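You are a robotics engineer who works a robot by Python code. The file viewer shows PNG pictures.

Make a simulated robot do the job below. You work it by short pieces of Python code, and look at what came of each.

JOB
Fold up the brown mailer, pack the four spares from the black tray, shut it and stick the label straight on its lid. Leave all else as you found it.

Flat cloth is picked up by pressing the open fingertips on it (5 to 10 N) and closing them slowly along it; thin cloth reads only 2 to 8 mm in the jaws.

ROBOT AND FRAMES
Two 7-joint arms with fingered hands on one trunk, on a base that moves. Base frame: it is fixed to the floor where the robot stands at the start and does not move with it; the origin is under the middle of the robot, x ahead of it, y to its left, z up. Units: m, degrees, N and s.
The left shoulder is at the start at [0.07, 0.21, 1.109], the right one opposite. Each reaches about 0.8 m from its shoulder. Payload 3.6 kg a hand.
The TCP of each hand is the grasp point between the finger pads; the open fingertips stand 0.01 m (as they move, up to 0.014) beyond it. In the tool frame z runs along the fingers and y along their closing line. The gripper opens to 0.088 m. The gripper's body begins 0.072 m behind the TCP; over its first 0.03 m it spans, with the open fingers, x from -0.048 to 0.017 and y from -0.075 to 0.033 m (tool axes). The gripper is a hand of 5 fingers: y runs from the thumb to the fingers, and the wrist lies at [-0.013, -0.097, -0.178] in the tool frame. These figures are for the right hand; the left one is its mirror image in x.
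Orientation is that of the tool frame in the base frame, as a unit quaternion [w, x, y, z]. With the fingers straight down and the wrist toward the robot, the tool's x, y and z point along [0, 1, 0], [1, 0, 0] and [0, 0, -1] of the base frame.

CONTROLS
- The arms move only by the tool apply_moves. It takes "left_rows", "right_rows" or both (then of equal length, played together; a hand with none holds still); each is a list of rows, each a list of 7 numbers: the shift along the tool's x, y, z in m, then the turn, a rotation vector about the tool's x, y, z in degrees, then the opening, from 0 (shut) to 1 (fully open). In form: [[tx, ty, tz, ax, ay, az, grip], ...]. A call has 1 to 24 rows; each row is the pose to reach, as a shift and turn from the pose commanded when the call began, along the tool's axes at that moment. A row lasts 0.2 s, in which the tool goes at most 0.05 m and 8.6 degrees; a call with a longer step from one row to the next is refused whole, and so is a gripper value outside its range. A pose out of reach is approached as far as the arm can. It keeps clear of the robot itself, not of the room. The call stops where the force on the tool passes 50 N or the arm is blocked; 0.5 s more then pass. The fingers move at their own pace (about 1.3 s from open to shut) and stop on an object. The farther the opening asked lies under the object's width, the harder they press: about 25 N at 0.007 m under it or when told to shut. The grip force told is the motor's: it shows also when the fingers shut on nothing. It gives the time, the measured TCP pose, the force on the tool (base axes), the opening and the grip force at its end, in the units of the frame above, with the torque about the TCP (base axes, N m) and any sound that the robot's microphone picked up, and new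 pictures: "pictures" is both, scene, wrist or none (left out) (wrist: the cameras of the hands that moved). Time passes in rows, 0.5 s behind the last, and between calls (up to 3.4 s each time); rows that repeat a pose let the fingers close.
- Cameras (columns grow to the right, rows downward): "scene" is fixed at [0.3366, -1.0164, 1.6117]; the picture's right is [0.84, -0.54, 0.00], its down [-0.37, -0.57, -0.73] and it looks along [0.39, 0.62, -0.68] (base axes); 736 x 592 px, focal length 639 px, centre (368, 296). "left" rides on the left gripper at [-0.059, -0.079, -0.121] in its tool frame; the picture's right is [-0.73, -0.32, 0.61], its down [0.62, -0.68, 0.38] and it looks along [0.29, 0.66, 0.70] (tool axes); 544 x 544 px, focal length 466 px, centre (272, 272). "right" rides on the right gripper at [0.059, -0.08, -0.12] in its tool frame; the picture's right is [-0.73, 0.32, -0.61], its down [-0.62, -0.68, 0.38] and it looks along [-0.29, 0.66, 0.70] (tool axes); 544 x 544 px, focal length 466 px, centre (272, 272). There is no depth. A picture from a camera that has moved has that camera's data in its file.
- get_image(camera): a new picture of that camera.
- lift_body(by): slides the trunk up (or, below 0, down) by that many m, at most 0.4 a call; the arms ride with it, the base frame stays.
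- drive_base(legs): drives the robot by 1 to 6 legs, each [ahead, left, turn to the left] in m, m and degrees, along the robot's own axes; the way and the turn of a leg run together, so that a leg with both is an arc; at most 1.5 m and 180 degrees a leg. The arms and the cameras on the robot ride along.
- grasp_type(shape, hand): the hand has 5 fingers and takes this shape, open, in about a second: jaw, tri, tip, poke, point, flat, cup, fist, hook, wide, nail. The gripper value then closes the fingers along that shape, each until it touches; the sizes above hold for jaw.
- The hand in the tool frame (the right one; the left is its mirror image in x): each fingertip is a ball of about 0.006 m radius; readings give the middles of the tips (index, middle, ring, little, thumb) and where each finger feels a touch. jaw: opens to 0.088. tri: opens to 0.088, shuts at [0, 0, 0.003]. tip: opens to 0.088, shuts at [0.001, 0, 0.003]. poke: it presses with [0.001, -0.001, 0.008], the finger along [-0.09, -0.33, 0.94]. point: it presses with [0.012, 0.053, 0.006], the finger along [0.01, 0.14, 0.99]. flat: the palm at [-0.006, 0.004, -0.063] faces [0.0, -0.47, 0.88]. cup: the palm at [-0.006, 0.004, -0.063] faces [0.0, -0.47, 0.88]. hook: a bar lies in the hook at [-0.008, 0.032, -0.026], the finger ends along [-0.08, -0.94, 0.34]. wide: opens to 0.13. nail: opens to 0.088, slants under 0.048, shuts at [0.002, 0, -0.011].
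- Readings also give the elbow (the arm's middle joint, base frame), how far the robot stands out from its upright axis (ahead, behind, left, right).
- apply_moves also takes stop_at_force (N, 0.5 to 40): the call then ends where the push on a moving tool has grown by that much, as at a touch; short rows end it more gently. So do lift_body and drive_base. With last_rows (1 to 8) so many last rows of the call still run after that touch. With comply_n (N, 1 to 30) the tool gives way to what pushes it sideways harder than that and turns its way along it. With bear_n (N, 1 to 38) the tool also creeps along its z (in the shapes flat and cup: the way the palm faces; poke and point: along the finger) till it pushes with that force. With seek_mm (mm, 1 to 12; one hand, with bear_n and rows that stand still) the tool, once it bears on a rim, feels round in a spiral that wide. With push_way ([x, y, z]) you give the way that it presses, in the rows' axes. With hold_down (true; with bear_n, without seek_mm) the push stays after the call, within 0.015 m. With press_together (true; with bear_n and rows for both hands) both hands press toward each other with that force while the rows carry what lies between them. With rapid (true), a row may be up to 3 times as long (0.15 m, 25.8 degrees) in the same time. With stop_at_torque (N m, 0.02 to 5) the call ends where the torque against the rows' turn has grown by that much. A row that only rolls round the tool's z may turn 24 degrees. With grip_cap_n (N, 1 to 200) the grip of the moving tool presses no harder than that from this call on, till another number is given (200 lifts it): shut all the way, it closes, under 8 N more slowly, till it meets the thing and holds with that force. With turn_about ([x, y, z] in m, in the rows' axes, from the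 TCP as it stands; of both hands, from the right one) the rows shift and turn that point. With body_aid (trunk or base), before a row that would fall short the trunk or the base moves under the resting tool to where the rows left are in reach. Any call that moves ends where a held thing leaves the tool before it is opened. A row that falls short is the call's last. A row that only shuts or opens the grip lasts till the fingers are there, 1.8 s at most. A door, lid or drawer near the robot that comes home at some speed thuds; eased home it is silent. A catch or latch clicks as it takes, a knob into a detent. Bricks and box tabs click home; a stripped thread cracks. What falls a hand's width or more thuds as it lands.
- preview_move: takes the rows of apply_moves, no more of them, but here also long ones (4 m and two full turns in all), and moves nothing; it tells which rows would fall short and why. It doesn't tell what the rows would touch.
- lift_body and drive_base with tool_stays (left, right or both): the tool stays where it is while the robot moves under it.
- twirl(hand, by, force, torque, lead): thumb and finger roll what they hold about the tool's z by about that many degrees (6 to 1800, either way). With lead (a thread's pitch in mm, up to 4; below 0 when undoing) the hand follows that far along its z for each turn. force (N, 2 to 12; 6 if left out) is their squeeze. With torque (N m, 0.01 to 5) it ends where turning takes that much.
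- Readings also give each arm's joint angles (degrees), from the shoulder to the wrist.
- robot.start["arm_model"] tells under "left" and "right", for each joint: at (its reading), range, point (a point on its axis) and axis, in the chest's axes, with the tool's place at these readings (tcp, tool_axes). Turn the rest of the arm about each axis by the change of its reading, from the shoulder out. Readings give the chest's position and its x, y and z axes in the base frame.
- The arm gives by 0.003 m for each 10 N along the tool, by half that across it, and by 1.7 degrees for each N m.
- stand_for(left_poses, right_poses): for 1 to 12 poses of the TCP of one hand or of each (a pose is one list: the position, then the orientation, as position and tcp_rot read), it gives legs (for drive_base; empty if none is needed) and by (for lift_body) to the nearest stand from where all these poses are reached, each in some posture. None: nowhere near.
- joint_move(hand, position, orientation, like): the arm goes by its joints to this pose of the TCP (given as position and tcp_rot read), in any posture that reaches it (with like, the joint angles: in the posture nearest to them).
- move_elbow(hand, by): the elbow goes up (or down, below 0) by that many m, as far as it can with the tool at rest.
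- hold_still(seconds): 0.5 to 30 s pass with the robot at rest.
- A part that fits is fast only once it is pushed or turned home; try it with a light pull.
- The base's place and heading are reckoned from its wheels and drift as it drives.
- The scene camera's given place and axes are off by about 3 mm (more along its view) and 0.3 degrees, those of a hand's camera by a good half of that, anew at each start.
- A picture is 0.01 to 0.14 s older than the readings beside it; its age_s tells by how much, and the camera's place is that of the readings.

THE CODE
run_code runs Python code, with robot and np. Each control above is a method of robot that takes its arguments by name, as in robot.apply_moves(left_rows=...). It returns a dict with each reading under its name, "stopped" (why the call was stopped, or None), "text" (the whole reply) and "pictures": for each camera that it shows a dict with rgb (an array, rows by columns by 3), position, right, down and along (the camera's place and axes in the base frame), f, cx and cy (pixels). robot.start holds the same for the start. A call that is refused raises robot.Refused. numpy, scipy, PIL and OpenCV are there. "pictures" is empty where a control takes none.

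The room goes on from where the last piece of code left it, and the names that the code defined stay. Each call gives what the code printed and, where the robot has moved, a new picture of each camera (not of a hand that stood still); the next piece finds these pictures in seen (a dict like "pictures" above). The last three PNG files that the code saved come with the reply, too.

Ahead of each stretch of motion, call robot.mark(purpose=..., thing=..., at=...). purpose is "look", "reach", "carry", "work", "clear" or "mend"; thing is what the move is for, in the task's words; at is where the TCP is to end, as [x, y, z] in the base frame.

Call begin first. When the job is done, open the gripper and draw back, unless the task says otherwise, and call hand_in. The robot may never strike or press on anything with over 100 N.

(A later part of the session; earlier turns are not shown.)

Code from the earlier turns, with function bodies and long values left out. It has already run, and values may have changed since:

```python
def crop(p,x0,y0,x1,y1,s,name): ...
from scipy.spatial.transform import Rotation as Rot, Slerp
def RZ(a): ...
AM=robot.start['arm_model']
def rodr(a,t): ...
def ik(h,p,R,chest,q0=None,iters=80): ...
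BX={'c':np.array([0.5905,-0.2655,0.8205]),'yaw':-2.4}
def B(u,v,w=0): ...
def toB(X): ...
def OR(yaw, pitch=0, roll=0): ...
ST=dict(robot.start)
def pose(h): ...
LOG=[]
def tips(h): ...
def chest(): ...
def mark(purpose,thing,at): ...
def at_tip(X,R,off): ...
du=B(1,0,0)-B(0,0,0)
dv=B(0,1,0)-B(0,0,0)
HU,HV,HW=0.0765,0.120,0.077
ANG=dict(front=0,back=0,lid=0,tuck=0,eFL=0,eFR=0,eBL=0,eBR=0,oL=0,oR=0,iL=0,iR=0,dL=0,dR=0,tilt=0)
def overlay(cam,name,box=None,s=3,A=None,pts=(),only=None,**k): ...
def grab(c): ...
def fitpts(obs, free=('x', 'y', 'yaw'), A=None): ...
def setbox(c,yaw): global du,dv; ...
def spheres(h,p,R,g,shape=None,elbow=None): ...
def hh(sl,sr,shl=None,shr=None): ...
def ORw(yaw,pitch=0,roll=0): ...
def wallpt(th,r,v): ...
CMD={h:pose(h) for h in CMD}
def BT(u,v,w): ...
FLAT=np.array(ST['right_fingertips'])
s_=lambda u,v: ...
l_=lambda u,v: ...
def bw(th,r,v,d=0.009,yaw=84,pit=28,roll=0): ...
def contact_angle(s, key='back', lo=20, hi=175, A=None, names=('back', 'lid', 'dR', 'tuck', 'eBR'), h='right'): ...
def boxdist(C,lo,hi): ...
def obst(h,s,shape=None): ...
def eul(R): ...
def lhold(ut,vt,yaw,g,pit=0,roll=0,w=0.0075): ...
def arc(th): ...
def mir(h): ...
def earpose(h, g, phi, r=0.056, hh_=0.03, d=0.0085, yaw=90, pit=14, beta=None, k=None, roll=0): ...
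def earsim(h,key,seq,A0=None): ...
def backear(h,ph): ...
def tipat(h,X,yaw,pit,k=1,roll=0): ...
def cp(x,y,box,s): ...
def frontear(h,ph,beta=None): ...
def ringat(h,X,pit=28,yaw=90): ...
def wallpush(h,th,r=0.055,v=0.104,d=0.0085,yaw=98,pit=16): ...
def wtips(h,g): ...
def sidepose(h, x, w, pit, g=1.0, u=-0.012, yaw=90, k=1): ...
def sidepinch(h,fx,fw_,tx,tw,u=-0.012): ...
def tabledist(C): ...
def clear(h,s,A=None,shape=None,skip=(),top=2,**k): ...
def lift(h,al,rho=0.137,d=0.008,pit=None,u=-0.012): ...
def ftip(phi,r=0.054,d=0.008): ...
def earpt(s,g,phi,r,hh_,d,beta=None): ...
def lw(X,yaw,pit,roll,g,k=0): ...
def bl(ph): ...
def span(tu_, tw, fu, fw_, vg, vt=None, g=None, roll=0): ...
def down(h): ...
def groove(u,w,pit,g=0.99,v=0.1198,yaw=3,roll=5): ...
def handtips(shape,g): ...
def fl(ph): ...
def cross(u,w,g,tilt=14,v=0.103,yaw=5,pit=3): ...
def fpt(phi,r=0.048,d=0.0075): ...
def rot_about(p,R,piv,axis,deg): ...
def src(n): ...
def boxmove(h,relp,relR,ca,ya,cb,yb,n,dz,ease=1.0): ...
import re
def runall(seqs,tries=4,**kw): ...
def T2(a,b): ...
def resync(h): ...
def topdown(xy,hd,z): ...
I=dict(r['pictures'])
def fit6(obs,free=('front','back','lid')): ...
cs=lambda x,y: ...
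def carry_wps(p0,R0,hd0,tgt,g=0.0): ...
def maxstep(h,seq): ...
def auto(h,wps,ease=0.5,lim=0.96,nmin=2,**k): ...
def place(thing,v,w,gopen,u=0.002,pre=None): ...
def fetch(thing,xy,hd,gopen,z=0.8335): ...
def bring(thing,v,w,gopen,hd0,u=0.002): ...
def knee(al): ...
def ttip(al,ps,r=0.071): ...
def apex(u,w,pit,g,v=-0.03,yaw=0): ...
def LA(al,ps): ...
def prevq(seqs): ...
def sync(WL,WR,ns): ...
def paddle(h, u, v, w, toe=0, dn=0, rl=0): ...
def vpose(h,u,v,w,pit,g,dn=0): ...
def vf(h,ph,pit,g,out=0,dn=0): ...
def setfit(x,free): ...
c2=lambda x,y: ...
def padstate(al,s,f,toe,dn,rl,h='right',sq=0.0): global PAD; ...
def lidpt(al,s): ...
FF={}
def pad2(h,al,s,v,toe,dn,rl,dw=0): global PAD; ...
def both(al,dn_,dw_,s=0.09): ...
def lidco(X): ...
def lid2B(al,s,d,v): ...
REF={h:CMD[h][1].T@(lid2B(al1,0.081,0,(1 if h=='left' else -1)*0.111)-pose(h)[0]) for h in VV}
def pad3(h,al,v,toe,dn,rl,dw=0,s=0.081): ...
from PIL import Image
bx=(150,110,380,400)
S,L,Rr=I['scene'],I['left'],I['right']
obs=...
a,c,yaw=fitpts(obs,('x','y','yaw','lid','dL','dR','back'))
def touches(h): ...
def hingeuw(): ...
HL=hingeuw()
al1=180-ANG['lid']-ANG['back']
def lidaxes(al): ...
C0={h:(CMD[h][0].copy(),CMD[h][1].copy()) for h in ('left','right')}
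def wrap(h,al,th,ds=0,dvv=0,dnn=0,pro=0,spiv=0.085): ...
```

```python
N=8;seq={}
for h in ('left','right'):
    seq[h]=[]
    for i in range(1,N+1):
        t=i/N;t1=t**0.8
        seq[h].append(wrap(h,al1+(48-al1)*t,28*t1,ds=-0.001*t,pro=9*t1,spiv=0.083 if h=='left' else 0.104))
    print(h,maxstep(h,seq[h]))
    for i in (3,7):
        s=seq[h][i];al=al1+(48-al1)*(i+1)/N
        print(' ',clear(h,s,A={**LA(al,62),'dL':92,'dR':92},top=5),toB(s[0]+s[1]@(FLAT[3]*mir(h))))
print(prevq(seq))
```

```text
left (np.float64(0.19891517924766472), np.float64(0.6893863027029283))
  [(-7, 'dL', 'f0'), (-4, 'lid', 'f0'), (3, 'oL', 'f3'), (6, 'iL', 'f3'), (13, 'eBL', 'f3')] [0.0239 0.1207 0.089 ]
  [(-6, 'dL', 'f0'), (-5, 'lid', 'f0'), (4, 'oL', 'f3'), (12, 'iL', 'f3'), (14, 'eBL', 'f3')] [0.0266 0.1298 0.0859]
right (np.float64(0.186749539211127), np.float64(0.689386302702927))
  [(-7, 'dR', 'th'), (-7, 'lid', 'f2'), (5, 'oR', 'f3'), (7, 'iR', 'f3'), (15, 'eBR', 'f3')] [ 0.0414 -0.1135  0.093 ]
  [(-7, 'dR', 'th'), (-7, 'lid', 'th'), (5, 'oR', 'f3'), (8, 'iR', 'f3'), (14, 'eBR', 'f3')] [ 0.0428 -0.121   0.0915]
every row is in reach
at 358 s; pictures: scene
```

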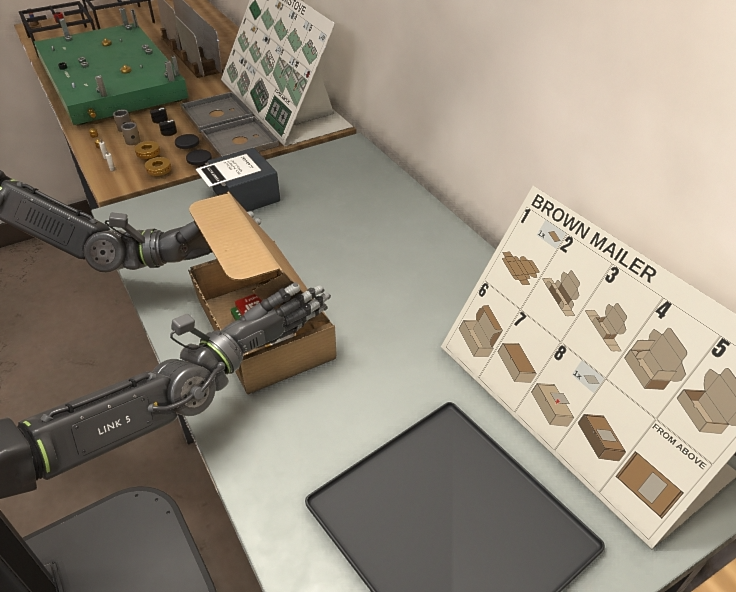

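```python
mark('work','lid of the brown mailer',seq['right'][-1][0])
r=runall(seq)
print([l for l in r['text'].split('\n') if 'touch' in l])
def look(bxx=None,cams=('scene','left','right')):
    for c in cams: I[c]=grab(c)
    if 'scene' in cams: crop(I['scene'],*(bxx or bx),3.7,'s.png')
    for c in cams:
        if c!='scene': Image.fromarray(I[c]['rgb']).resize((1088,1088),Image.BICUBIC).save(c[0]+'.png')
look()
for h in ('left','right'): print(h,[toB(x).round(3).tolist() for x in touches(h)])
```

```text
t 360.8 stopped: None
  left B [-0.0426  0.0892  0.0945] cmd-meas [-0.0019 -0.002  -0.0011] ang 0.6 F [1.0, 5.4, 2.6] T [-0.13, -0.1, 0.31] w 0.0001 gf 0.1 
    q [18.0, 42.1, -71.9, 80.4, 33.8, 41.0, 66.1] elbow [0.3032, 0.1422, 1.1095]
  right B [-0.0274 -0.0798  0.1058] cmd-meas [ 0.0018  0.0041 -0.0025] ang 0.9 F [-1.1, -6.9, 2.2] T [0.28, -0.07, -0.11] w 0.0807 gf 0.0 
    q [-11.5, 18.0, -14.0, 82.0, -33.5, 41.5, 110.4] elbow [0.1883, -0.5546, 1.0429]
  | left_touch: [[-0.01, 0.0792, -0.0202], [0.0082, 0.0853, -0.0137], -, -, -]
  | right_touch: [-, -, -, -, [0.0376, 0.0447, -0.0362]]
  | left joints allow a turn about the tool's z of: [50.0, -190.0]
  | right joints allow a turn about the tool's z of: [100.0, -50.0]
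['left_touch: [[-0.01, 0.0792, -0.0202], [0.0082, 0.0853, -0.0137], -, -, -]', 'right_touch: [-, -, -, -, [0.0376, 0.0447, -0.0362]]']
left [[0.024, 0.108, 0.14], [0.037, 0.108, 0.124]]
right [[-0.007, -0.112, 0.163]]
at 361 s; pictures: scene, right, left, s.png, l.png, r.png
```

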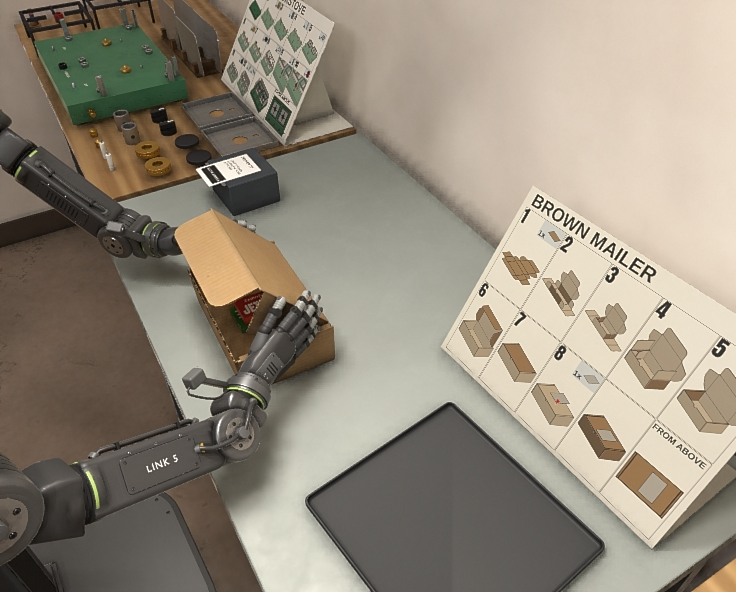

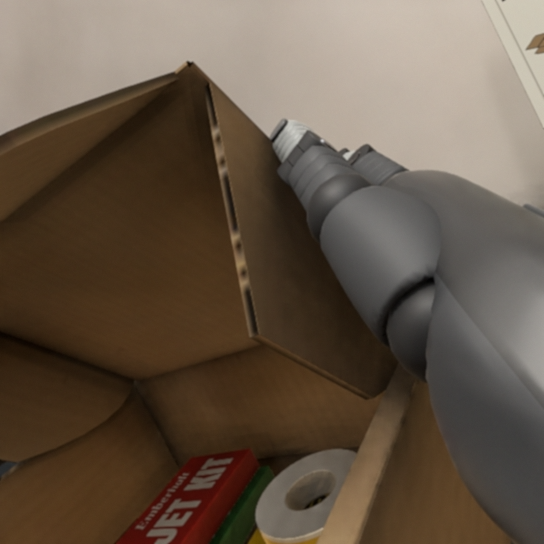

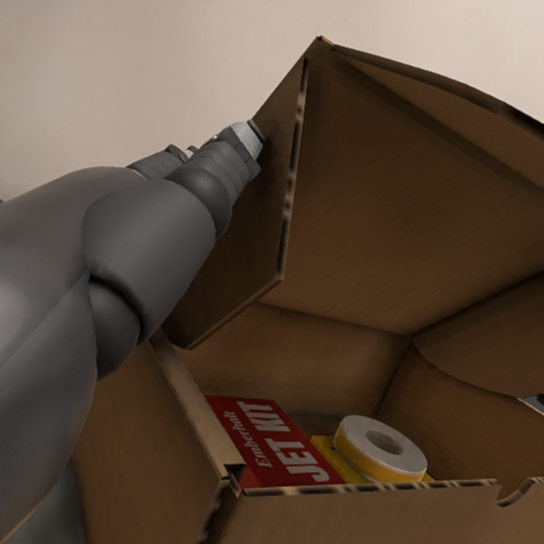

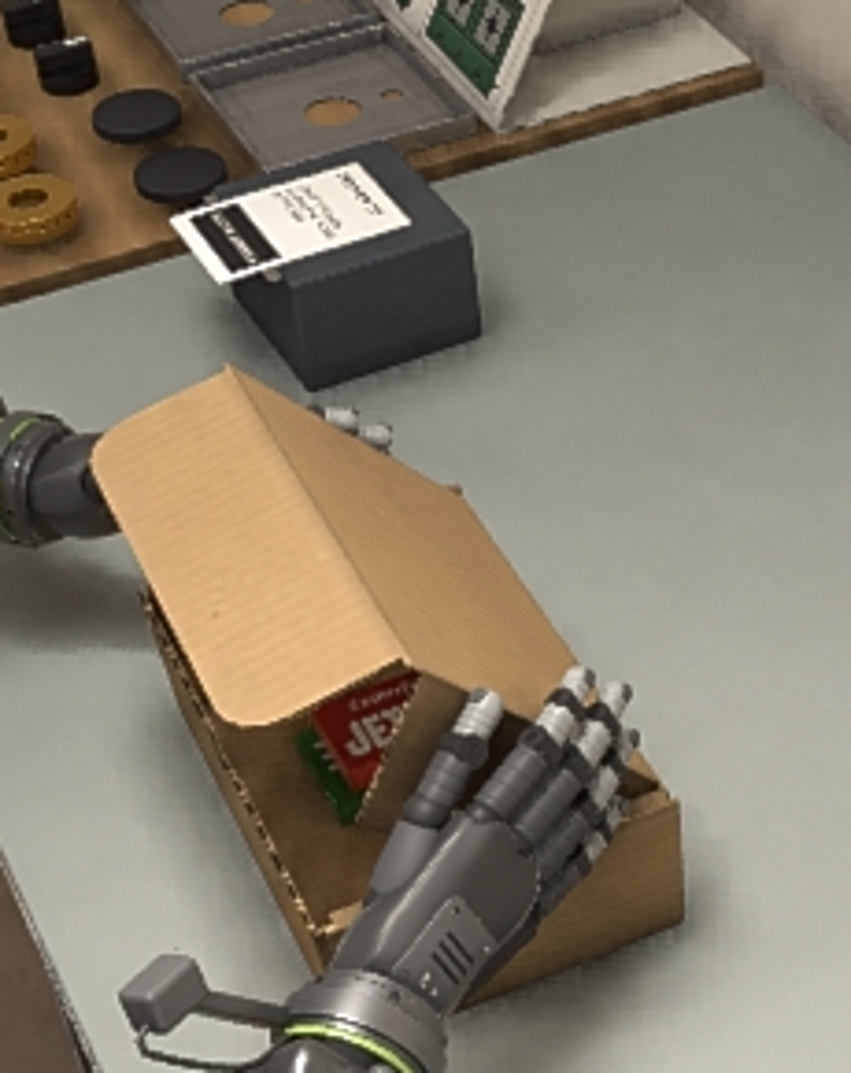

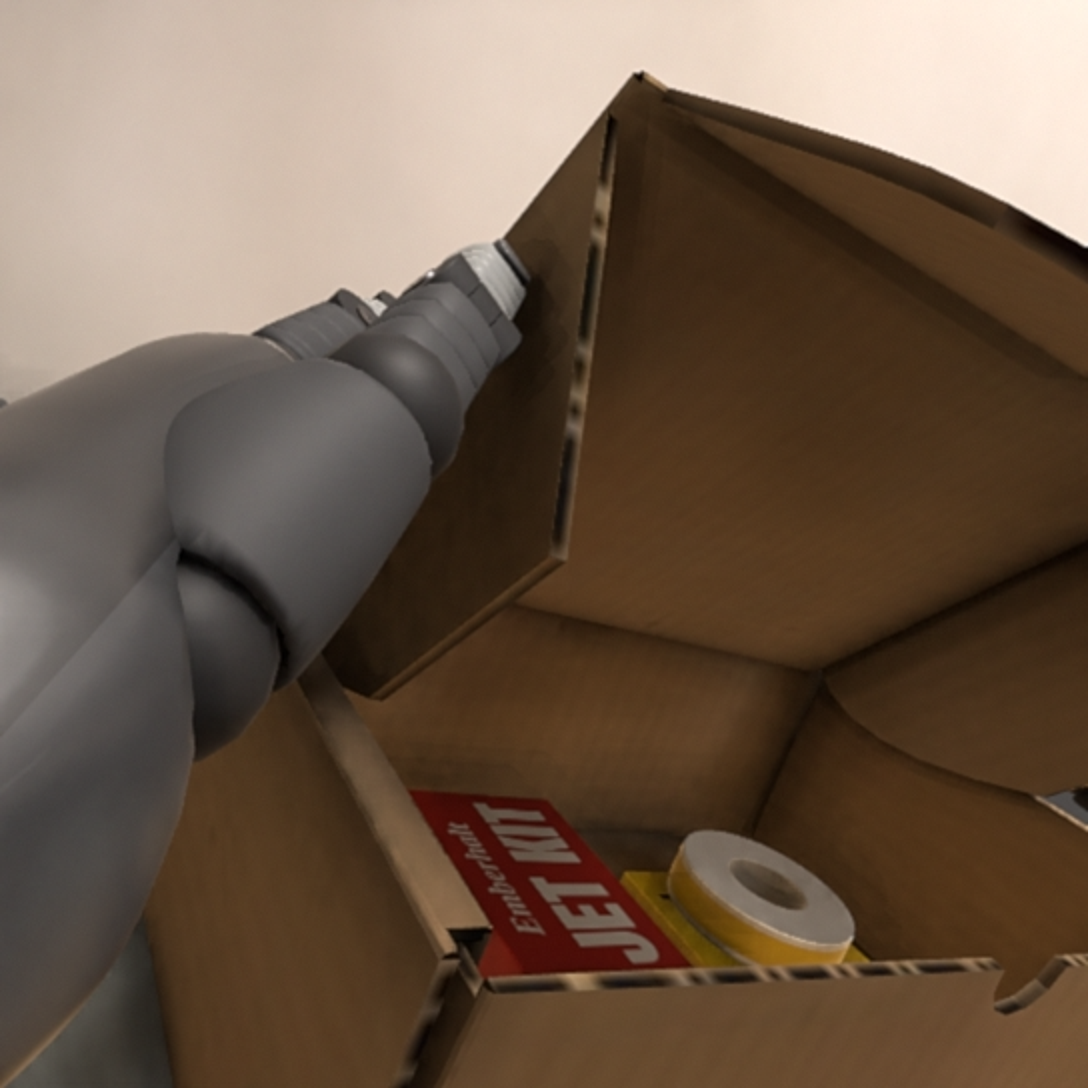

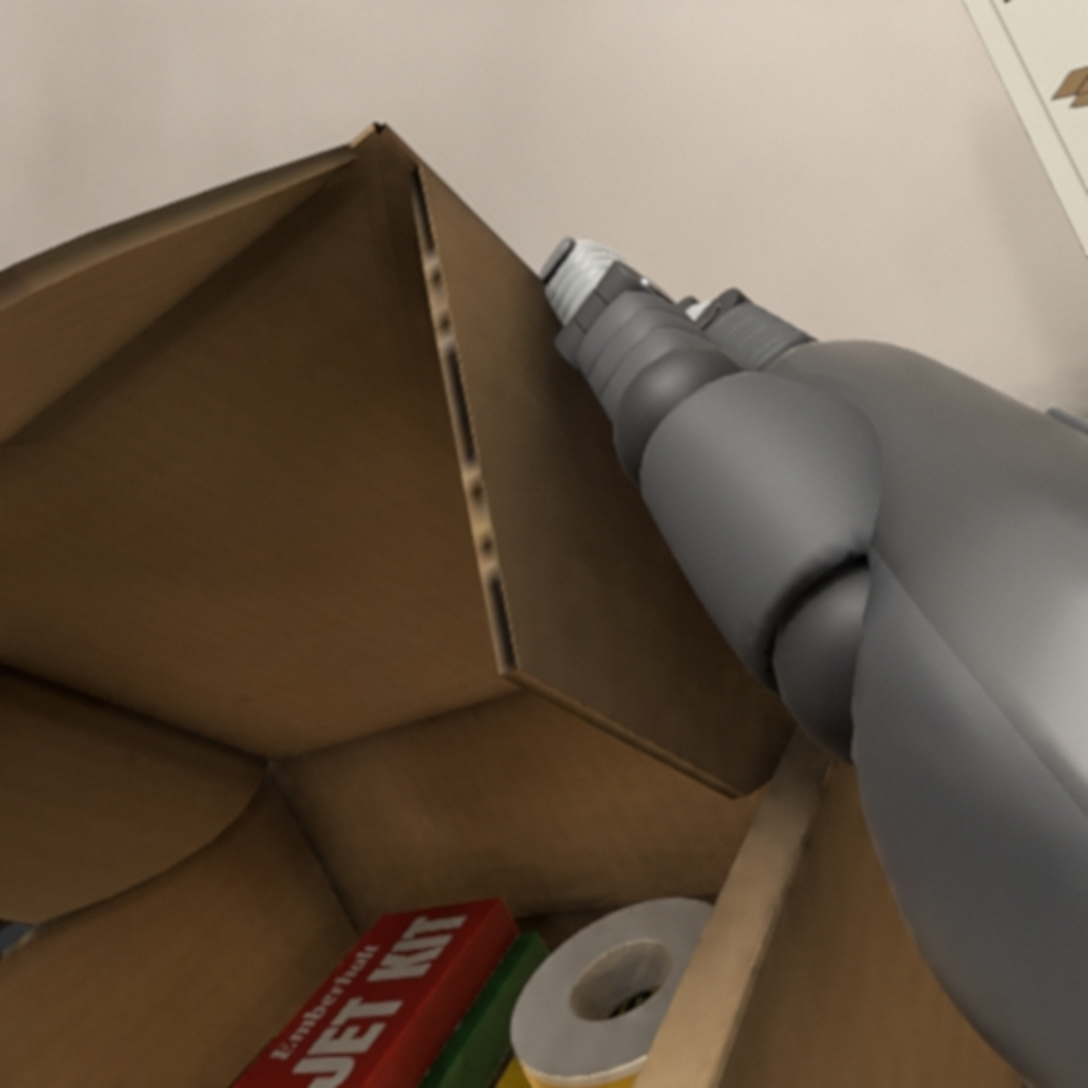

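```python
S,L,Rr=I['scene'],I['left'],I['right']
ANG.update(lid=40,dL=92,dR=100)
obs=[(S,'oR',3,*cs(683,921)),(S,'oR',2,*cs(679,799)),(S,'front',6,*cs(143,592)),(S,'lid',2,*cs(229,366)),(S,'lid',1,*cs(415,664)),(S,'tuck',0,*cs(404,660)),
(Rr,'lid',1,190,63),(Rr,'dR',5,254,336),(Rr,'dR',4,367,398),(L,'lid',2,320,37),(L,'dL',5,281,280),(L,'dL',4,190,349),(L,'front',6,242,493),(L,'front',5,500,481),(L,'front',2,528,480),(L,'tuck',7,332,46),(Rr,'tuck',0,177,73),(L,'lid',0,412,335),(Rr,'lid',3,136,382)]
a,c,yaw=fitpts(obs,('x','y','yaw','lid','dL','dR','back','front'))
ANG.update(a);setbox(c,yaw);HL=hingeuw();al1=180-ANG['lid']-ANG['back'];print(HL,al1)
overlay(S,'s.png',bx,3.7);overlay(L,'l.png',None,2);overlay(Rr,'r.png',None,2)
for h in ('left','right'):
    print(h,'touch s,d,v',[lidco(x) for x in touches(h)]);print('   tips',[lidco(x) for x in tips(h)])
```

```text
{'x': np.float64(0.5948), 'y': np.float64(-0.2721), 'yaw': np.float64(-4.1904), 'lid': np.float64(39.242), 'dL': np.float64(88.2562), 'dR': np.float64(88.9842), 'back': np.float64(91.4263), 'front': np.float64(87.3771)} res [-1.8 -0.1 -2.6 -0.8 -1.6  0.  -3.  -0.9 -2.9  0.  -1.2 -1.   3.7 -2.5 -1.5  1.4  3.3  5.3 -1.4  0.4  1.  -2.2 -0.9  2.4 -0.9  2.9 -6.1  3.1 -2.7  2.6 -1.  -0.4  3.9
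 -2.1 -2.9  3.6  0.2  2.5]
[0.0746 0.077 ] 49.33177418965839
left touch s,d,v [[0.079, -0.004, 0.109], [0.059, -0.004, 0.108]]
   tips [[0.079, -0.008, 0.11], [0.057, -0.008, 0.112], [0.044, 0.004, 0.119], [0.036, 0.027, 0.134], [0.116, 0.019, 0.119]]
right touch s,d,v [[0.114, 0.0, -0.112]]
   tips [[0.073, -0.024, -0.106], [0.053, -0.027, -0.107], [0.039, -0.014, -0.114], [0.03, 0.01, -0.127], [0.11, -0.002, -0.117]]
at 361 s; pictures: s.png, l.png, r.png
```

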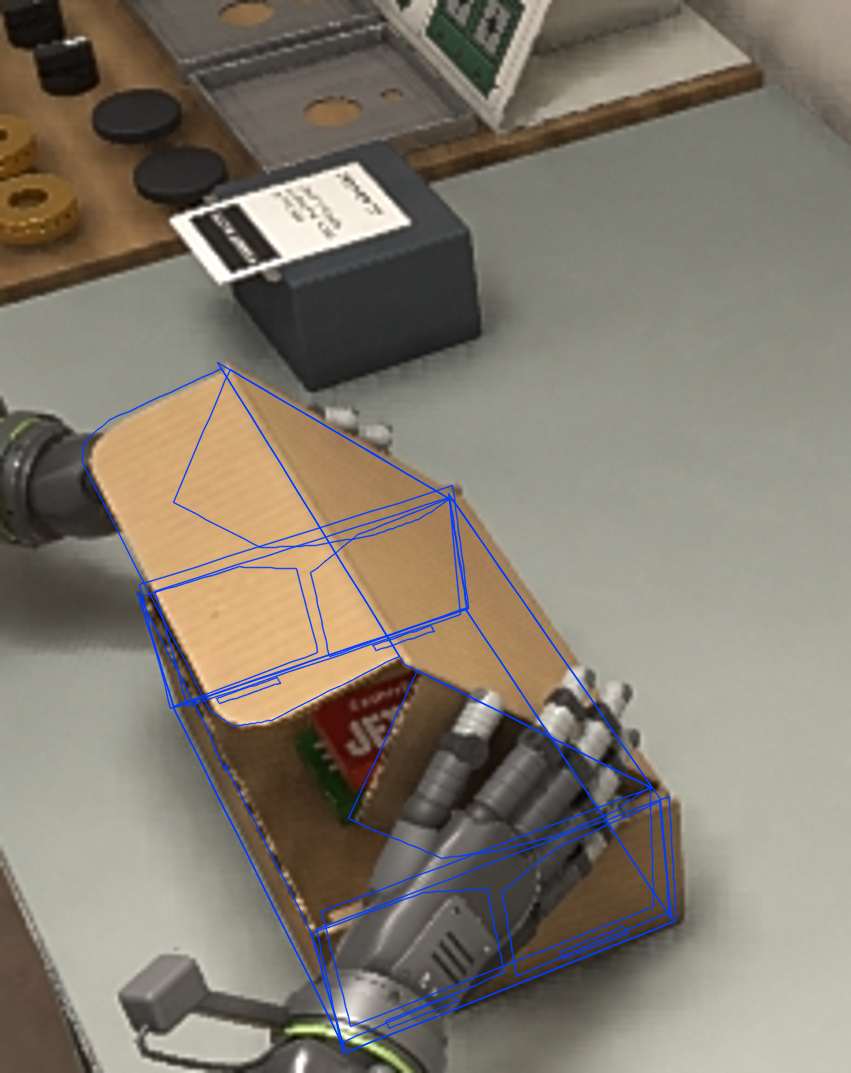

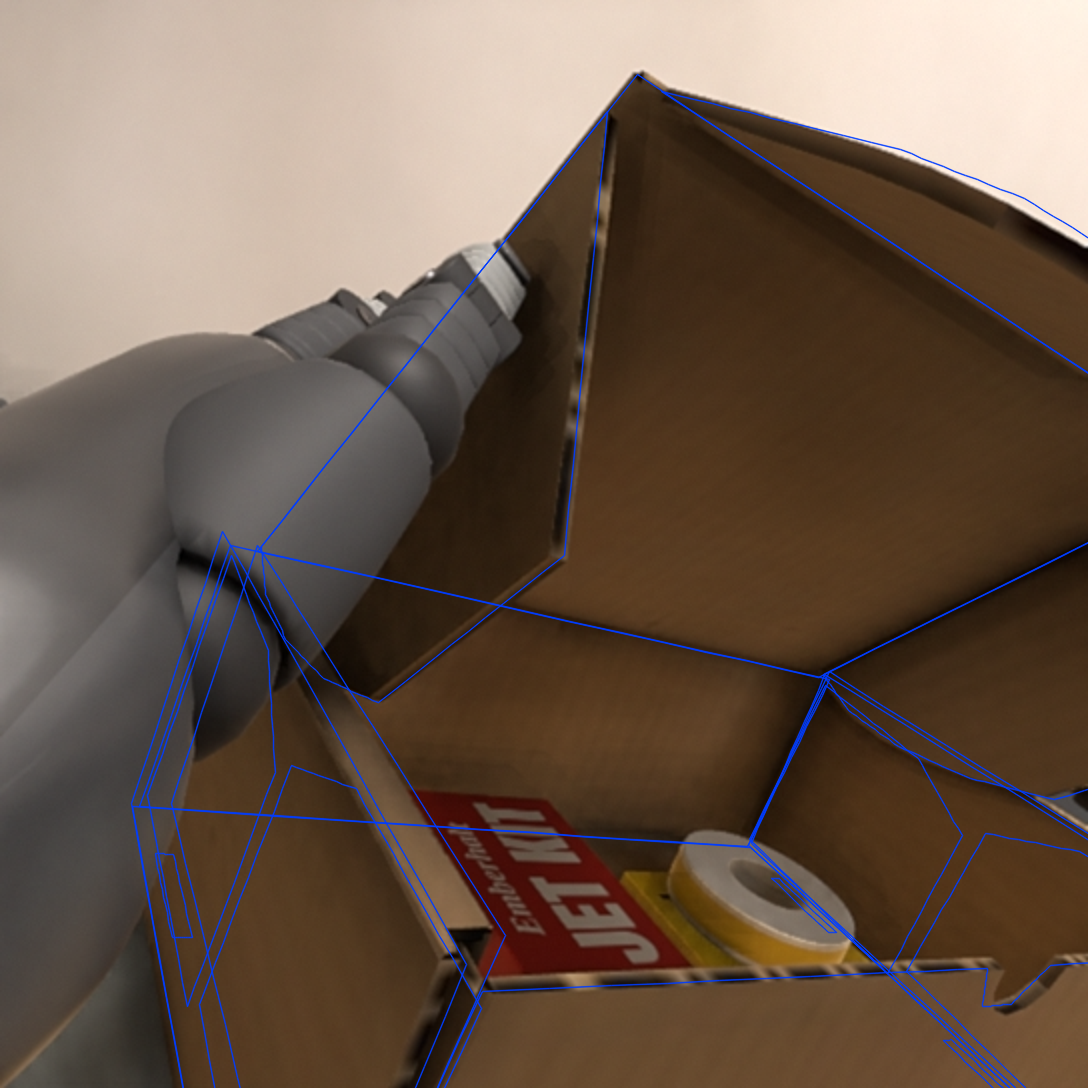

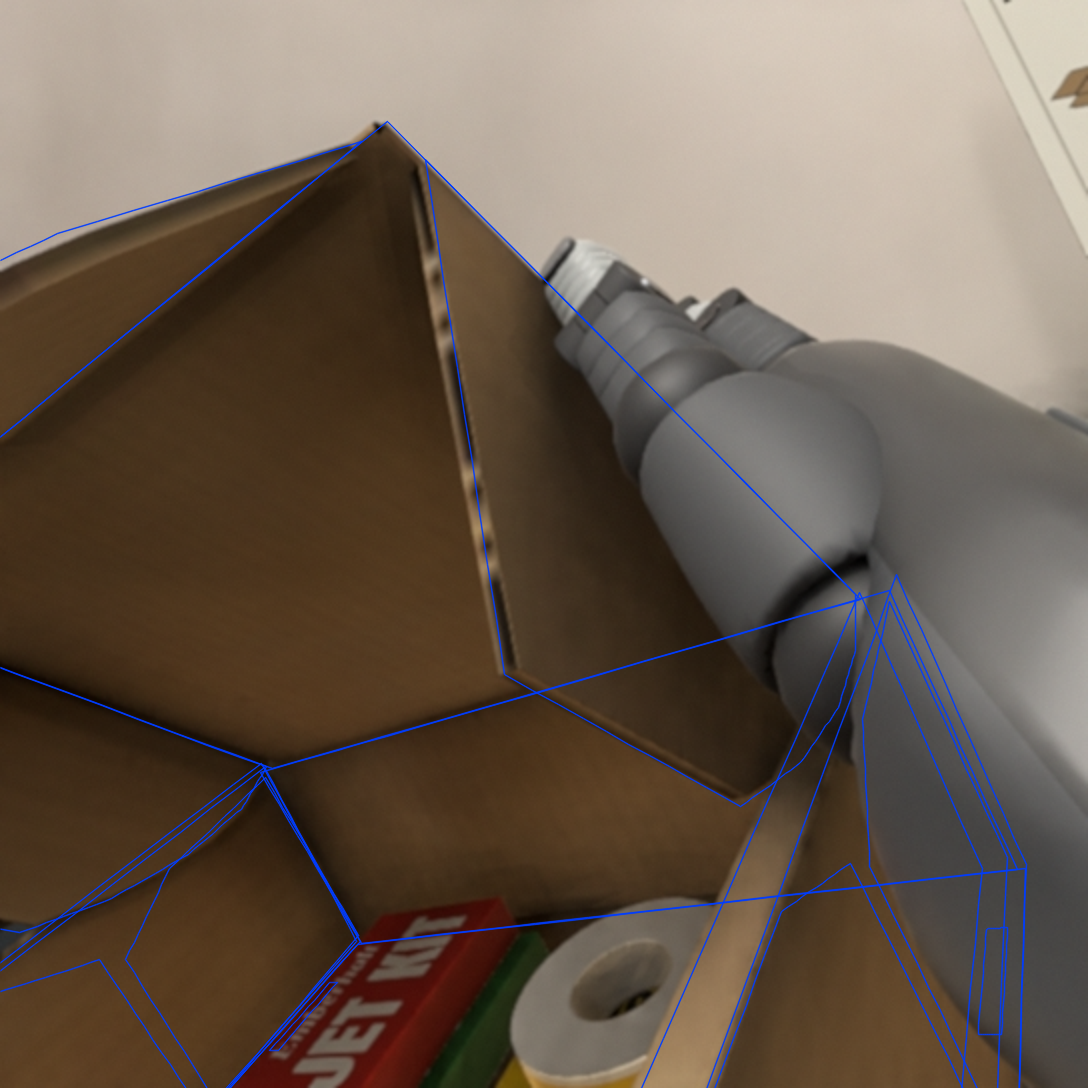

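```python
Zv=np.array([0,0,1.])
def HR(h,az,pit,pro):
    sg=1 if h=='left' else -1
    R=OR(sg*37,0,-sg*90)
    return rodr(Zv,np.radians(-sg*az))@rodr(dv,np.radians(pit))@rodr(du,np.radians(sg*pro))@R
def HRinv(h,R):
    sg=1 if h=='left' else -1
    M=RZ(BX['yaw']).T@R@OR(sg*37,0,-sg*90).T@RZ(BX['yaw']);a=Rot.from_matrix(M).as_euler('ZYX',degrees=True);return np.round([-sg*a[0],a[1],sg*a[2]],1)
for h in ('left','right'):
    R=CMD[h][1];a=HRinv(h,R);print(h,a,np.degrees(Rot.from_matrix(HR(h,*a).T@R).magnitude()),RZ(BX['yaw']).T@R@[0,.8,.6],RZ(BX['yaw']).T@R@[0,-.6,.8])
WRI=np.array([-0.013,-0.097,-0.178])
def lidgap(h,p,R,al):
    # smallest height of hand over the lid's outer face (only spheres above the lid or next to its edge)
    C,r,nm=spheres(h,p,R,1.0);e,n=lidaxes(al);D=C-B(HL[0],0,HL[1]);s=D@e;v=D@dv;z=D@n-0.0015
    lat=np.hypot(np.maximum(0,np.abs(v)-0.1105),np.maximum(0,np.maximum(s-0.151,-s)))
    g=np.where(lat<r,z-np.sqrt(np.maximum(r**2-lat**2,0)),9);i=np.argsort(g);return g[i[0]],[(nm[j],round(g[j]-g[i[0]],3),round(s[j],3),round(v[j],3)) for j in i[:1]],{k:round(float(min(g[j] for j in range(len(g)) if nm[j]==k)-g[i[0]]),3) for k in ('f0','f1','f2','f3','th','palm')}
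def onlid(h,R,al,s,v,k=1,press=0.0):
    e,n=lidaxes(al);p=at_tip(lid2B(al,s,-0.0075,v),R,FLAT[k]*mir(h));g=lidgap(h,p,R,al)[0];return p-n*(g+press),R,1.0
q0=ST['right_joint angles']
for az in (45,60,75):
  for pit in (20,35,50):
    for pro in (55,70,85):
        s=onlid('right',HR('right',az,pit,pro),31,0.08,-0.02);q,e,m=ik('right',s[0],s[1],chest(),q0)
        print(az,pit,pro,np.round(q),'e%.3f m%.0f'%(e,m),lidgap('right',s[0],s[1],31)[1:])
```

```text
left [33.2 -9.3 26.6] 0.014042859250211912 [ 0.8267 -0.5387  0.1624] [-0.4274 -0.7889 -0.4415]
right [ 31.5 -11.8  22. ] 0.06880492877352144 [0.8351 0.5101 0.206 ] [-0.4174  0.8314 -0.3669]
45 20 55 [ 11.  49. -55. 116.  29. -24.  49.] e0.000 m28 ([('palm', np.float64(0.0), np.float64(0.144), np.float64(-0.108))], {'f0': 0.02, 'f1': 0.018, 'f2': 0.01, 'f3': 0.004, 'th': 0.018, 'palm': 0.0})
45 20 70 [ 11.  49. -56. 116.  19. -27.  43.] e0.000 m28 ([('palm', np.float64(0.0), np.float64(0.142), np.float64(-0.11))], {'f0': 0.01, 'f1': 0.012, 'f2': 0.008, 'f3': 0.005, 'th': 0.002, 'palm': 0.0})
45 20 85 [ 13.  49. -56. 118.  13. -31.  36.] e0.000 m26 ([('th', np.float64(0.0), np.float64(0.155), np.float64(-0.054))], {'f0': 0.014, 'f1': 0.02, 'f2': 0.02, 'f3': 0.021, 'th': 0.0, 'palm': 0.015})
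45 35 55 [ 21.  49. -60. 121.  35. -45.  54.] e0.000 m23 ([('f3', np.float64(0.0), np.float64(0.084), np.float64(-0.065))], {'f0': 0.012, 'f1': 0.009, 'f2': 0.004, 'f3': 0.0, 'th': 0.019, 'palm': 0.01})
45 35 70 [ 22.  49. -62. 121.  29. -47.  44.] e0.000 m23 ([('f0', np.float64(0.0), np.float64(0.098), np.float64(-0.01))], {'f0': 0.0, 'f1': 0.002, 'f2': 0.001, 'f3': 0.002, 'th': 0.001, 'palm': 0.009})
45 35 85 [ 25.  49. -64. 122.  26. -51.  34.] e0.000 m22 ([('th', np.float64(0.0), np.float64(0.144), np.float64(-0.018))], {'f0': 0.004, 'f1': 0.01, 'f2': 0.015, 'f3': 0.02, 'th': 0.0, 'palm': 0.024})
45 50 55 [ 44.  47. -77. 120.  47. -58.  64.] e0.000 m23 ([('f2', np.float64(0.0), np.float64(0.079), np.float64(-0.04))], {'f0': 0.007, 'f1': 0.002, 'f2': 0.0, 'f3': 0.002, 'th': 0.023, 'palm': 0.031})
45 50 70 [ 47.  47. -81. 120.  44. -61.  53.] e0.000 m20 ([('f1', np.float64(0.0), np.float64(0.08), np.float64(-0.02))], {'f0': 0.0, 'f1': 0.0, 'f2': 0.002, 'f3': 0.008, 'th': 0.01, 'palm': 0.033})
45 50 85 [ 50.  46. -84. 120.  41. -63.  42.] e0.000 m18 ([('f0', np.float64(0.0), np.float64(0.098), np.float64(-0.011))], {'f0': 0.0, 'f1': 0.004, 'f2': 0.011, 'f3': 0.021, 'th': 0.005, 'palm': 0.041})
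60 20 55 [  55.   55. -105.  107.   31.   -0.   61.] e0.000 m37 ([('th', np.float64(0.0), np.float64(0.16), np.float64(-0.101))], {'f0': 0.012, 'f1': 0.012, 'f2': 0.006, 'f3': 0.001, 'th': 0.0, 'palm': 0.005})
60 20 70 [  -4.   31.  -22.  109. -115.   50.  155.] e0.000 m17 ([('th', np.float64(0.0), np.float64(0.157), np.float64(-0.103))], {'f0': 0.014, 'f1': 0.019, 'f2': 0.018, 'f3': 0.017, 'th': 0.0, 'palm': 0.012})
60 20 85 [  -4.   29.  -19.  110. -121.   50.  143.] e0.000 m29 ([('th', np.float64(0.0), np.float64(0.152), np.float64(-0.107))], {'f0': 0.014, 'f1': 0.023, 'f2': 0.026, 'f3': 0.029, 'th': 0.0, 'palm': 0.013})
60 35 55 [ 30.  52. -66. 113.  62. -39.  25.] e0.000 m31 ([('f3', np.float64(0.0), np.float64(0.074), np.float64(-0.066))], {'f0': 0.005, 'f1': 0.003, 'f2': 0.0, 'f3': 0.0, 'th': 0.013, 'palm': 0.016})
60 35 70 [ 31.  52. -67. 114.  55. -40.  16.] e0.000 m30 ([('f0', np.float64(0.0), np.float64(0.1), np.float64(-0.015))], {'f0': 0.0, 'f1': 0.003, 'f2': 0.005, 'f3': 0.009, 'th': 0.003, 'palm': 0.021})
60 35 85 [ 32.  52. -67. 115.  49. -42.   8.] e0.000 m29 ([('th', np.float64(0.0), np.float64(0.142), np.float64(-0.034))], {'f0': 0.003, 'f1': 0.009, 'f2': 0.016, 'f3': 0.025, 'th': 0.0, 'palm': 0.025})
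60 50 55 [ 47.  49. -78. 115.  62. -55.  39.] e0.000 m26 ([('f1', np.float64(0.0), np.float64(0.08), np.float64(-0.02))], {'f0': 0.003, 'f1': 0.0, 'f2': 0.0, 'f3': 0.006, 'th': 0.019, 'palm': 0.038})
60 50 70 [ 49.  49. -80. 115.  58. -56.  28.] e0.000 m25 ([('f0', np.float64(0.0), np.float64(0.099), np.float64(-0.013))], {'f0': 0.0, 'f1': 0.001, 'f2': 0.006, 'f3': 0.015, 'th': 0.011, 'palm': 0.043})
60 50 85 [ 51.  49. -82. 116.  54. -58.  18.] e0.000 m23 ([('f0', np.float64(0.0), np.float64(0.1), np.float64(-0.016))], {'f0': 0.0, 'f1': 0.005, 'f2': 0.014, 'f3': 0.028, 'th': 0.006, 'palm': 0.044})
75 20 55 [  56.   53. -101.   96.  -33.   22.  119.] e0.000 m46 ([('f3', np.float64(0.0), np.float64(0.058), np.float64(-0.061))], {'f0': 0.005, 'f1': 0.004, 'f2': 0.002, 'f3': 0.0, 'th': 0.002, 'palm': 0.013})
75 20 70 [ 52.  53. -96.  97. -47.  20. 116.] e0.000 m47 ([('th', np.float64(0.0), np.float64(0.136), np.float64(-0.108))], {'f0': 0.003, 'f1': 0.008, 'f2': 0.01, 'f3': 0.013, 'th': 0.0, 'palm': 0.013})
75 20 85 [ 46.  54. -87.  99. -65.  20. 118.] e0.000 m45 ([('th', np.float64(0.0), np.float64(0.133), np.float64(-0.053))], {'f0': 0.008, 'f1': 0.017, 'f2': 0.024, 'f3': 0.032, 'th': 0.0, 'palm': 0.019})
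75 35 55 [ 39.  52. -71. 104. -92.  43. 172.] e0.005 m0 ([('f1', np.float64(0.0), np.float64(0.08), np.float64(-0.02))], {'f0': 0.001, 'f1': 0.0, 'f2': 0.0, 'f3': 0.003, 'th': 0.013, 'palm': 0.03})
75 35 70 [  31.   49.  -59.  105. -103.   49.  163.] e0.000 m9 ([('f0', np.float64(0.0), np.float64(0.1), np.float64(-0.02))], {'f0': 0.0, 'f1': 0.003, 'f2': 0.007, 'f3': 0.015, 'th': 0.005, 'palm': 0.03})
75 35 85 [  27.   48.  -54.  106. -110.   51.  152.] e0.000 m20 ([('f0', np.float64(0.0), np.float64(0.099), np.float64(-0.023))], {'f0': 0.0, 'f1': 0.007, 'f2': 0.016, 'f3': 0.028, 'th': 0.0, 'palm': 0.031})
75 50 55 [  23.   35.  -40.  107. -117.   81.  172.] e0.046 m0 ([('f1', np.float64(0.0), np.float64(0.08), np.float64(-0.02))], {'f0': 0.002, 'f1': 0.0, 'f2': 0.003, 'f3': 0.012, 'th': 0.019, 'palm': 0.049})
75 50 70 [  34.   43.  -56.  108. -115.   71.  172.] e0.019 m0 ([('f0', np.float64(0.0), np.float64(0.1), np.float64(-0.018))], {'f0': 0.0, 'f1': 0.002, 'f2': 0.009, 'f3': 0.022, 'th': 0.012, 'palm': 0.048})
75 50 85 [  43.   46.  -67.  109. -116.   64.  169.] e0.000 m3 ([('f0', np.float64(0.0), np.float64(0.1), np.float64(-0.021))], {'f0': 0.0, 'f1': 0.005, 'f2': 0.016, 'f3': 0.033, 'th': 0.008, 'palm': 0.049})
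at 361 s; pictures: none, as the robot has not moved
```

```python
def tuckgap(h,p,R,al,ps):
    C,r,nm=spheres(h,p,R,1.0);a=np.radians(al-ps);t=-np.cos(a)*du+np.sin(a)*Zv;n=np.sin(a)*du+np.cos(a)*Zv;K=knee(al);D=C-B(K[0],0,K[1]);s=D@t;v=D@dv;z=D@n-0.0015
    lat=np.hypot(np.maximum(0,np.abs(v)-0.106),np.maximum(0,np.maximum(s-0.071,-s)))
    g=np.where(lat<r,z-np.sqrt(np.maximum(r**2-lat**2,0)),9);i=np.argmin(g)
    return g[i],n,t,{k:round(float(min(g[j] for j in range(len(g)) if nm[j]==k)-g[i]),3) for k in ('f0','f1','f2','f3','th','palm')},[round(float((p+R@(FLAT[k]*mir(h))-B(K[0],0,K[1]))@t),3) for k in range(5)]
def ontuck(h,R,al,ps,r,v,k=1,off=0.0):
    K=ttip(al,ps,r);p=at_tip(B(K[0],v,K[1]),R,FLAT[k]*mir(h));g,n=tuckgap(h,p,R,al,ps)[:2];return p-n*(g-off),R,1.0
sR=onlid('right',HR('right',62,35,55),31,0.08,-0.02)
q0=ST['left_joint angles']
for az in (15,30,45):
  for pit in (15,30,45):
    for pro in (90,105):
        s=ontuck('left',HR('left',az,pit,pro),31,109,0.056,-0.01);q,e,m=ik('left',s[0],s[1],chest(),q0)
        print(az,pit,pro,np.round(q),'e%.3f m%.0f'%(e,m),'wrist',(s[0]+s[1]@(WRI*mir('left'))).round(2),tuckgap('left',s[0],s[1],31,109)[3:],clear('left',s,A=LA(31,109),skip=('tuck',),top=1),hh(s,sR))
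```

```text
15 15 90 [-17.  21. -55. 112. -51. -45.  62.] e0.000 m32 wrist [ 0.3 -0.2  1. ] ({'f0': 0.013, 'f1': 0.0, 'f2': 0.002, 'f3': 0.018, 'th': 0.057, 'palm': 0.089}, [0.059, 0.056, 0.057, 0.059, 0.063]) [(17, 'front', 'f2')] (66, 'f1', 'f0')
15 15 105 [-17.  20. -55. 112. -55. -48.  49.] e0.000 m32 wrist [ 0.3 -0.2  1. ] ({'f0': 0.013, 'f1': 0.0, 'f2': 0.002, 'f3': 0.018, 'th': 0.057, 'palm': 0.089}, [0.064, 0.056, 0.052, 0.049, 0.074]) [(13, 'front', 'f0')] (66, 'f1', 'f0')
15 30 90 [-17.  16. -50. 121. -28. -61.  37.] e0.000 m20 wrist [ 0.33 -0.21  1.06] ({'f0': 0.013, 'f1': 0.0, 'f2': 0.003, 'f3': 0.018, 'th': 0.057, 'palm': 0.085}, [0.057, 0.056, 0.055, 0.051, 0.051]) [(18, 'front', 'f1')] (66, 'f1', 'f0')
15 30 105 [-19.  14. -49. 121. -33. -62.  22.] e0.000 m19 wrist [ 0.33 -0.21  1.06] ({'f0': 0.014, 'f1': 0.0, 'f2': 0.001, 'f3': 0.016, 'th': 0.059, 'palm': 0.084}, [0.061, 0.056, 0.05, 0.042, 0.061]) [(16, 'front', 'f0')] (66, 'f1', 'f0')
15 45 90 [-16.   5. -43. 124. -18. -81.  20.] e0.003 m0 wrist [ 0.37 -0.22  1.11] ({'f0': 0.013, 'f1': 0.0, 'f2': 0.002, 'f3': 0.017, 'th': 0.054, 'palm': 0.074}, [0.055, 0.056, 0.053, 0.044, 0.039]) [(18, 'front', 'f1')] (63, 'f1', 'th')
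15 45 105 [-20.   0. -40. 124. -24. -81.   1.] e0.000 m0 wrist [ 0.37 -0.22  1.11] ({'f0': 0.015, 'f1': 0.0, 'f2': 0.0, 'f3': 0.012, 'th': 0.058, 'palm': 0.073}, [0.058, 0.056, 0.049, 0.036, 0.048]) [(18, 'front', 'f1')] (63, 'f1', 'th')
30 15 90 [-13.  31. -54. 115. -34. -33.  49.] e0.000 m29 wrist [ 0.33 -0.14  1.  ] ({'f0': 0.019, 'f1': 0.003, 'f2': 0.0, 'f3': 0.009, 'th': 0.065, 'palm': 0.076}, [0.06, 0.056, 0.056, 0.056, 0.064]) [(18, 'front', 'f1')] (67, 'f1', 'th')
30 15 105 [-12.  31. -55. 115. -40. -37.  40.] e0.000 m29 wrist [ 0.33 -0.15  1.  ] ({'f0': 0.019, 'f1': 0.003, 'f2': 0.0, 'f3': 0.009, 'th': 0.065, 'palm': 0.076}, [0.064, 0.056, 0.051, 0.047, 0.075]) [(17, 'front', 'f0')] (66, 'f2', 'f0')
30 30 90 [ -5.  31. -56. 124. -11. -56.  34.] e0.000 m20 wrist [ 0.35 -0.16  1.06] ({'f0': 0.019, 'f1': 0.002, 'f2': 0.0, 'f3': 0.009, 'th': 0.065, 'palm': 0.074}, [0.058, 0.056, 0.054, 0.049, 0.052]) [(18, 'front', 'f1')] (67, 'f1', 'th')
30 30 105 [ -8.  29. -54. 124. -16. -58.  19.] e0.000 m20 wrist [ 0.35 -0.16  1.06] ({'f0': 0.021, 'f1': 0.003, 'f2': 0.0, 'f3': 0.008, 'th': 0.067, 'palm': 0.073}, [0.062, 0.056, 0.049, 0.04, 0.062]) [(18, 'front', 'f1')] (65, 'f2', 'f0')
30 45 90 [ 19.  32. -73. 127.   8. -79.  45.] e0.000 m2 wrist [ 0.39 -0.18  1.11] ({'f0': 0.019, 'f1': 0.003, 'f2': 0.0, 'f3': 0.008, 'th': 0.062, 'palm': 0.066}, [0.055, 0.056, 0.052, 0.042, 0.04]) [(18, 'front', 'f1')] (64, 'f1', 'th')
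30 45 105 [ 12.  30. -66. 127.   2. -81.  25.] e0.006 m0 wrist [ 0.38 -0.19  1.11] ({'f0': 0.023, 'f1': 0.005, 'f2': 0.0, 'f3': 0.006, 'th': 0.068, 'palm': 0.066}, [0.059, 0.056, 0.048, 0.034, 0.049]) [(18, 'front', 'f1')] (64, 'f2', 'th')
45 15 90 [ -5.  40. -55. 114.  -6. -21.  27.] e0.000 m30 wrist [ 0.36 -0.1   1.  ] ({'f0': 0.026, 'f1': 0.007, 'f2': 0.0, 'f3': 0.002, 'th': 0.071, 'palm': 0.06}, [0.06, 0.056, 0.055, 0.054, 0.065]) [(18, 'front', 'f1')] (68, 'f2', 'f0')
45 15 105 [ -6.  39. -55. 115. -16. -23.  21.] e0.000 m29 wrist [ 0.36 -0.1   1.  ] ({'f0': 0.025, 'f1': 0.007, 'f2': 0.0, 'f3': 0.002, 'th': 0.07, 'palm': 0.059}, [0.065, 0.056, 0.05, 0.044, 0.075]) [(18, 'front', 'f1')] (65, 'f2', 'f0')
45 30 90 [  6.  41. -62. 123.   7. -47.  24.] e0.000 m21 wrist [ 0.38 -0.12  1.06] ({'f0': 0.026, 'f1': 0.007, 'f2': 0.0, 'f3': 0.003, 'th': 0.071, 'palm': 0.059}, [0.058, 0.056, 0.053, 0.046, 0.052]) [(18, 'front', 'f1')] (67, 'f2', 'f0')
45 30 105 [  4.  40. -61. 124.   1. -49.  12.] e0.000 m20 wrist [ 0.38 -0.12  1.06] ({'f0': 0.027, 'f1': 0.008, 'f2': 0.0, 'f3': 0.001, 'th': 0.072, 'palm': 0.058}, [0.062, 0.056, 0.048, 0.037, 0.062]) [(19, 'front', 'f1')] (64, 'f2', 'f0')
45 45 90 [ 29.  40. -79. 126.  20. -68.  34.] e0.000 m13 wrist [ 0.41 -0.15  1.11] ({'f0': 0.026, 'f1': 0.007, 'f2': 0.0, 'f3': 0.002, 'th': 0.07, 'palm': 0.054}, [0.056, 0.056, 0.051, 0.039, 0.041]) [(18, 'front', 'f1')] (66, 'f2', 'f0')
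45 45 105 [ 27.  39. -78. 127.  15. -71.  21.] e0.000 m10 wrist [ 0.41 -0.15  1.11] ({'f0': 0.029, 'f1': 0.009, 'f2': 0.0, 'f3': 0.0, 'th': 0.073, 'palm': 0.057}, [0.059, 0.056, 0.047, 0.031, 0.049]) [(19, 'front', 'f1')] (62, 'f2', 'th')
at 361 s; pictures: none, as the robot has not moved
```

```python
C0={h:(CMD[h][0].copy(),CMD[h][1].copy()) for h in ('left','right')}
def wrap2(h,al,th,ds=0,dvv=0,dnn=0,pro=0,spiv=0.085,vp=0.1115,unpitch=0):
    sg=1 if h=='left' else -1;e,n=lidaxes(al1);p,R=C0[h];piv=lid2B(al1,spiv,0,sg*vp)
    p,R=rot_about(p,R,piv,n,sg*pro)
    p,R=rot_about(p,R,piv,e,-sg*th);p,R=rot_about(p,R,piv,dv,unpitch);p=p+ds*e-sg*dvv*dv+dnn*n
    p,R=rot_about(p,R,B(HL[0],0,HL[1]),dv,al-al1);return p,R,1.0
q=ST['right_joint angles']
for al,th,dvv,pro in ((49,0,0,0),(46,15,0,0),(42,30,0.002,-3),(38,42,0.008,-6),(34,52,0.012,-8),(32,58,0.014,-8),(0,58,0.014,-8)):
    s=wrap2('right',al,th,dvv=dvv,pro=pro,spiv=0.11);q,e,m=ik('right',s[0],s[1],chest(),q)
    print(al,th,HRinv('right',s[1]),np.round(q),'e%.3f m%.0f'%(e,m),'wrist',toB(s[0]+s[1]@WRI).round(3),'gap %.4f'%lidgap('right',s[0],s[1],al)[0],lidgap('right',s[0],s[1],al)[1:])
    print('      ',[(np.round([(X-B(HL[0],0,HL[1]))@lidaxes(al)[0],(X-B(HL[0],0,HL[1]))@lidaxes(al)[1],toB(X)[1]],3)).tolist() for X in FLAT@s[1].T+s[0]],clear('right',s,A=LA(al,62),skip=('lid','dR')))
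```

```text
49 0 [ 31.6 -12.1  22.2] [  4.  38. -52.  81.  25.  40.  71.] e0.000 m41 wrist [-0.134 -0.243  0.083] gap -0.0151 ([('th', np.float64(0.0), np.float64(0.108), np.float64(-0.117))], {'f0': 0.015, 'f1': 0.018, 'f2': 0.014, 'f3': 9.015, 'th': 0.0, 'palm': 9.015})
       [[0.07, 0.025, -0.101], [0.05, 0.027, -0.103], [0.036, 0.015, -0.109], [0.027, -0.009, -0.12], [0.108, 0.0, -0.112]] [(5, 'oR', 'f3'), (7, 'iR', 'f3')]
46 15 [44.4 -8.2 32.2] [ 13.  45. -61.  80.  16.  40.  77.] e0.000 m41 wrist [-0.106 -0.278  0.1  ] gap -0.0071 ([('th', np.float64(0.0), np.float64(0.108), np.float64(-0.112))], {'f0': 0.006, 'f1': 0.008, 'f2': 0.006, 'f3': 9.007, 'th': 0.0, 'palm': 9.007})
       [[0.07, 0.022, -0.095], [0.05, 0.024, -0.096], [0.036, 0.014, -0.105], [0.027, -0.007, -0.123], [0.108, 0.0, -0.112]] [(6, 'oR', 'f3'), (9, 'iR', 'f3')]
42 30 [57.7 -3.1 40. ] [ 22.  48. -68.  77.   1.  43.  88.] e0.000 m38 wrist [-0.07  -0.302  0.118] gap -0.0072 ([('th', np.float64(0.0), np.float64(0.108), np.float64(-0.109))], {'f0': 0.003, 'f1': 0.006, 'f2': 0.003, 'f3': 9.007, 'th': 0.0, 'palm': 9.007})
       [[0.071, 0.016, -0.086], [0.051, 0.018, -0.086], [0.036, 0.01, -0.097], [0.027, -0.006, -0.118], [0.108, 0.0, -0.109]] [(4, 'oR', 'f3'), (6, 'iR', 'f3')]
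38 42 [67.3  2.6 45.5] [ 29.  49. -73.  76. -12.  44.  95.] e0.000 m37 wrist [-0.041 -0.306  0.137] gap -0.0143 ([('f3', np.float64(0.0), np.float64(0.027), np.float64(-0.11))], {'f0': 0.008, 'f1': 0.008, 'f2': 0.005, 'f3': 0.0, 'th': 0.002, 'palm': 9.014})
       [[0.072, 0.009, -0.076], [0.051, 0.011, -0.074], [0.037, 0.004, -0.086], [0.027, -0.007, -0.11], [0.108, 0.0, -0.103]] [(2, 'iR', 'f3'), (2, 'oR', 'f3')]
34 52 [73.8  8.6 50.3] [ 35.  49. -77.  76. -23.  44. 101.] e0.000 m37 wrist [-0.021 -0.303  0.156] gap -0.0154 ([('f3', np.float64(0.0), np.float64(0.027), np.float64(-0.105))], {'f0': 0.009, 'f1': 0.009, 'f2': 0.005, 'f3': 0.0, 'th': 0.004, 'palm': 9.015})
       [[0.072, 0.003, -0.07], [0.052, 0.004, -0.068], [0.037, -0.001, -0.08], [0.027, -0.008, -0.105], [0.108, 0.0, -0.099]] [(1, 'iR', 'f3'), (2, 'oR', 'f3')]
32 58 [76.4 13.  53.6] [ 38.  50. -80.  78. -29.  42. 104.] e0.000 m39 wrist [-0.012 -0.299  0.17 ] gap -0.0147 ([('f3', np.float64(0.0), np.float64(0.027), np.float64(-0.104))], {'f0': 0.007, 'f1': 0.008, 'f2': 0.004, 'f3': 0.0, 'th': 0.005, 'palm': 9.015})
       [[0.072, 0.0, -0.068], [0.052, 0.001, -0.066], [0.037, -0.003, -0.078], [0.027, -0.007, -0.104], [0.108, 0.0, -0.097]] [(1, 'iR', 'f3'), (3, 'oR', 'f3')]
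0 58 [71.7  4.  84.7] [ 21.  43. -61.  70. -27.  40.  62.] e0.000 m41 wrist [-0.048 -0.299  0.11 ] gap -0.0147 ([('f3', np.float64(0.0), np.float64(0.027), np.float64(-0.104))], {'f0': 0.007, 'f1': 0.008, 'f2': 0.004, 'f3': 0.0, 'th': 0.005, 'palm': 9.015})
       [[0.072, 0.0, -0.068], [0.052, 0.001, -0.066], [0.037, -0.003, -0.078], [0.027, -0.007, -0.104], [0.108, 0.0, -0.097]] [(-9, 'oR', 'th'), (-8, 'iR', 'f2')]
at 361 s; pictures: none, as the robot has not moved
```

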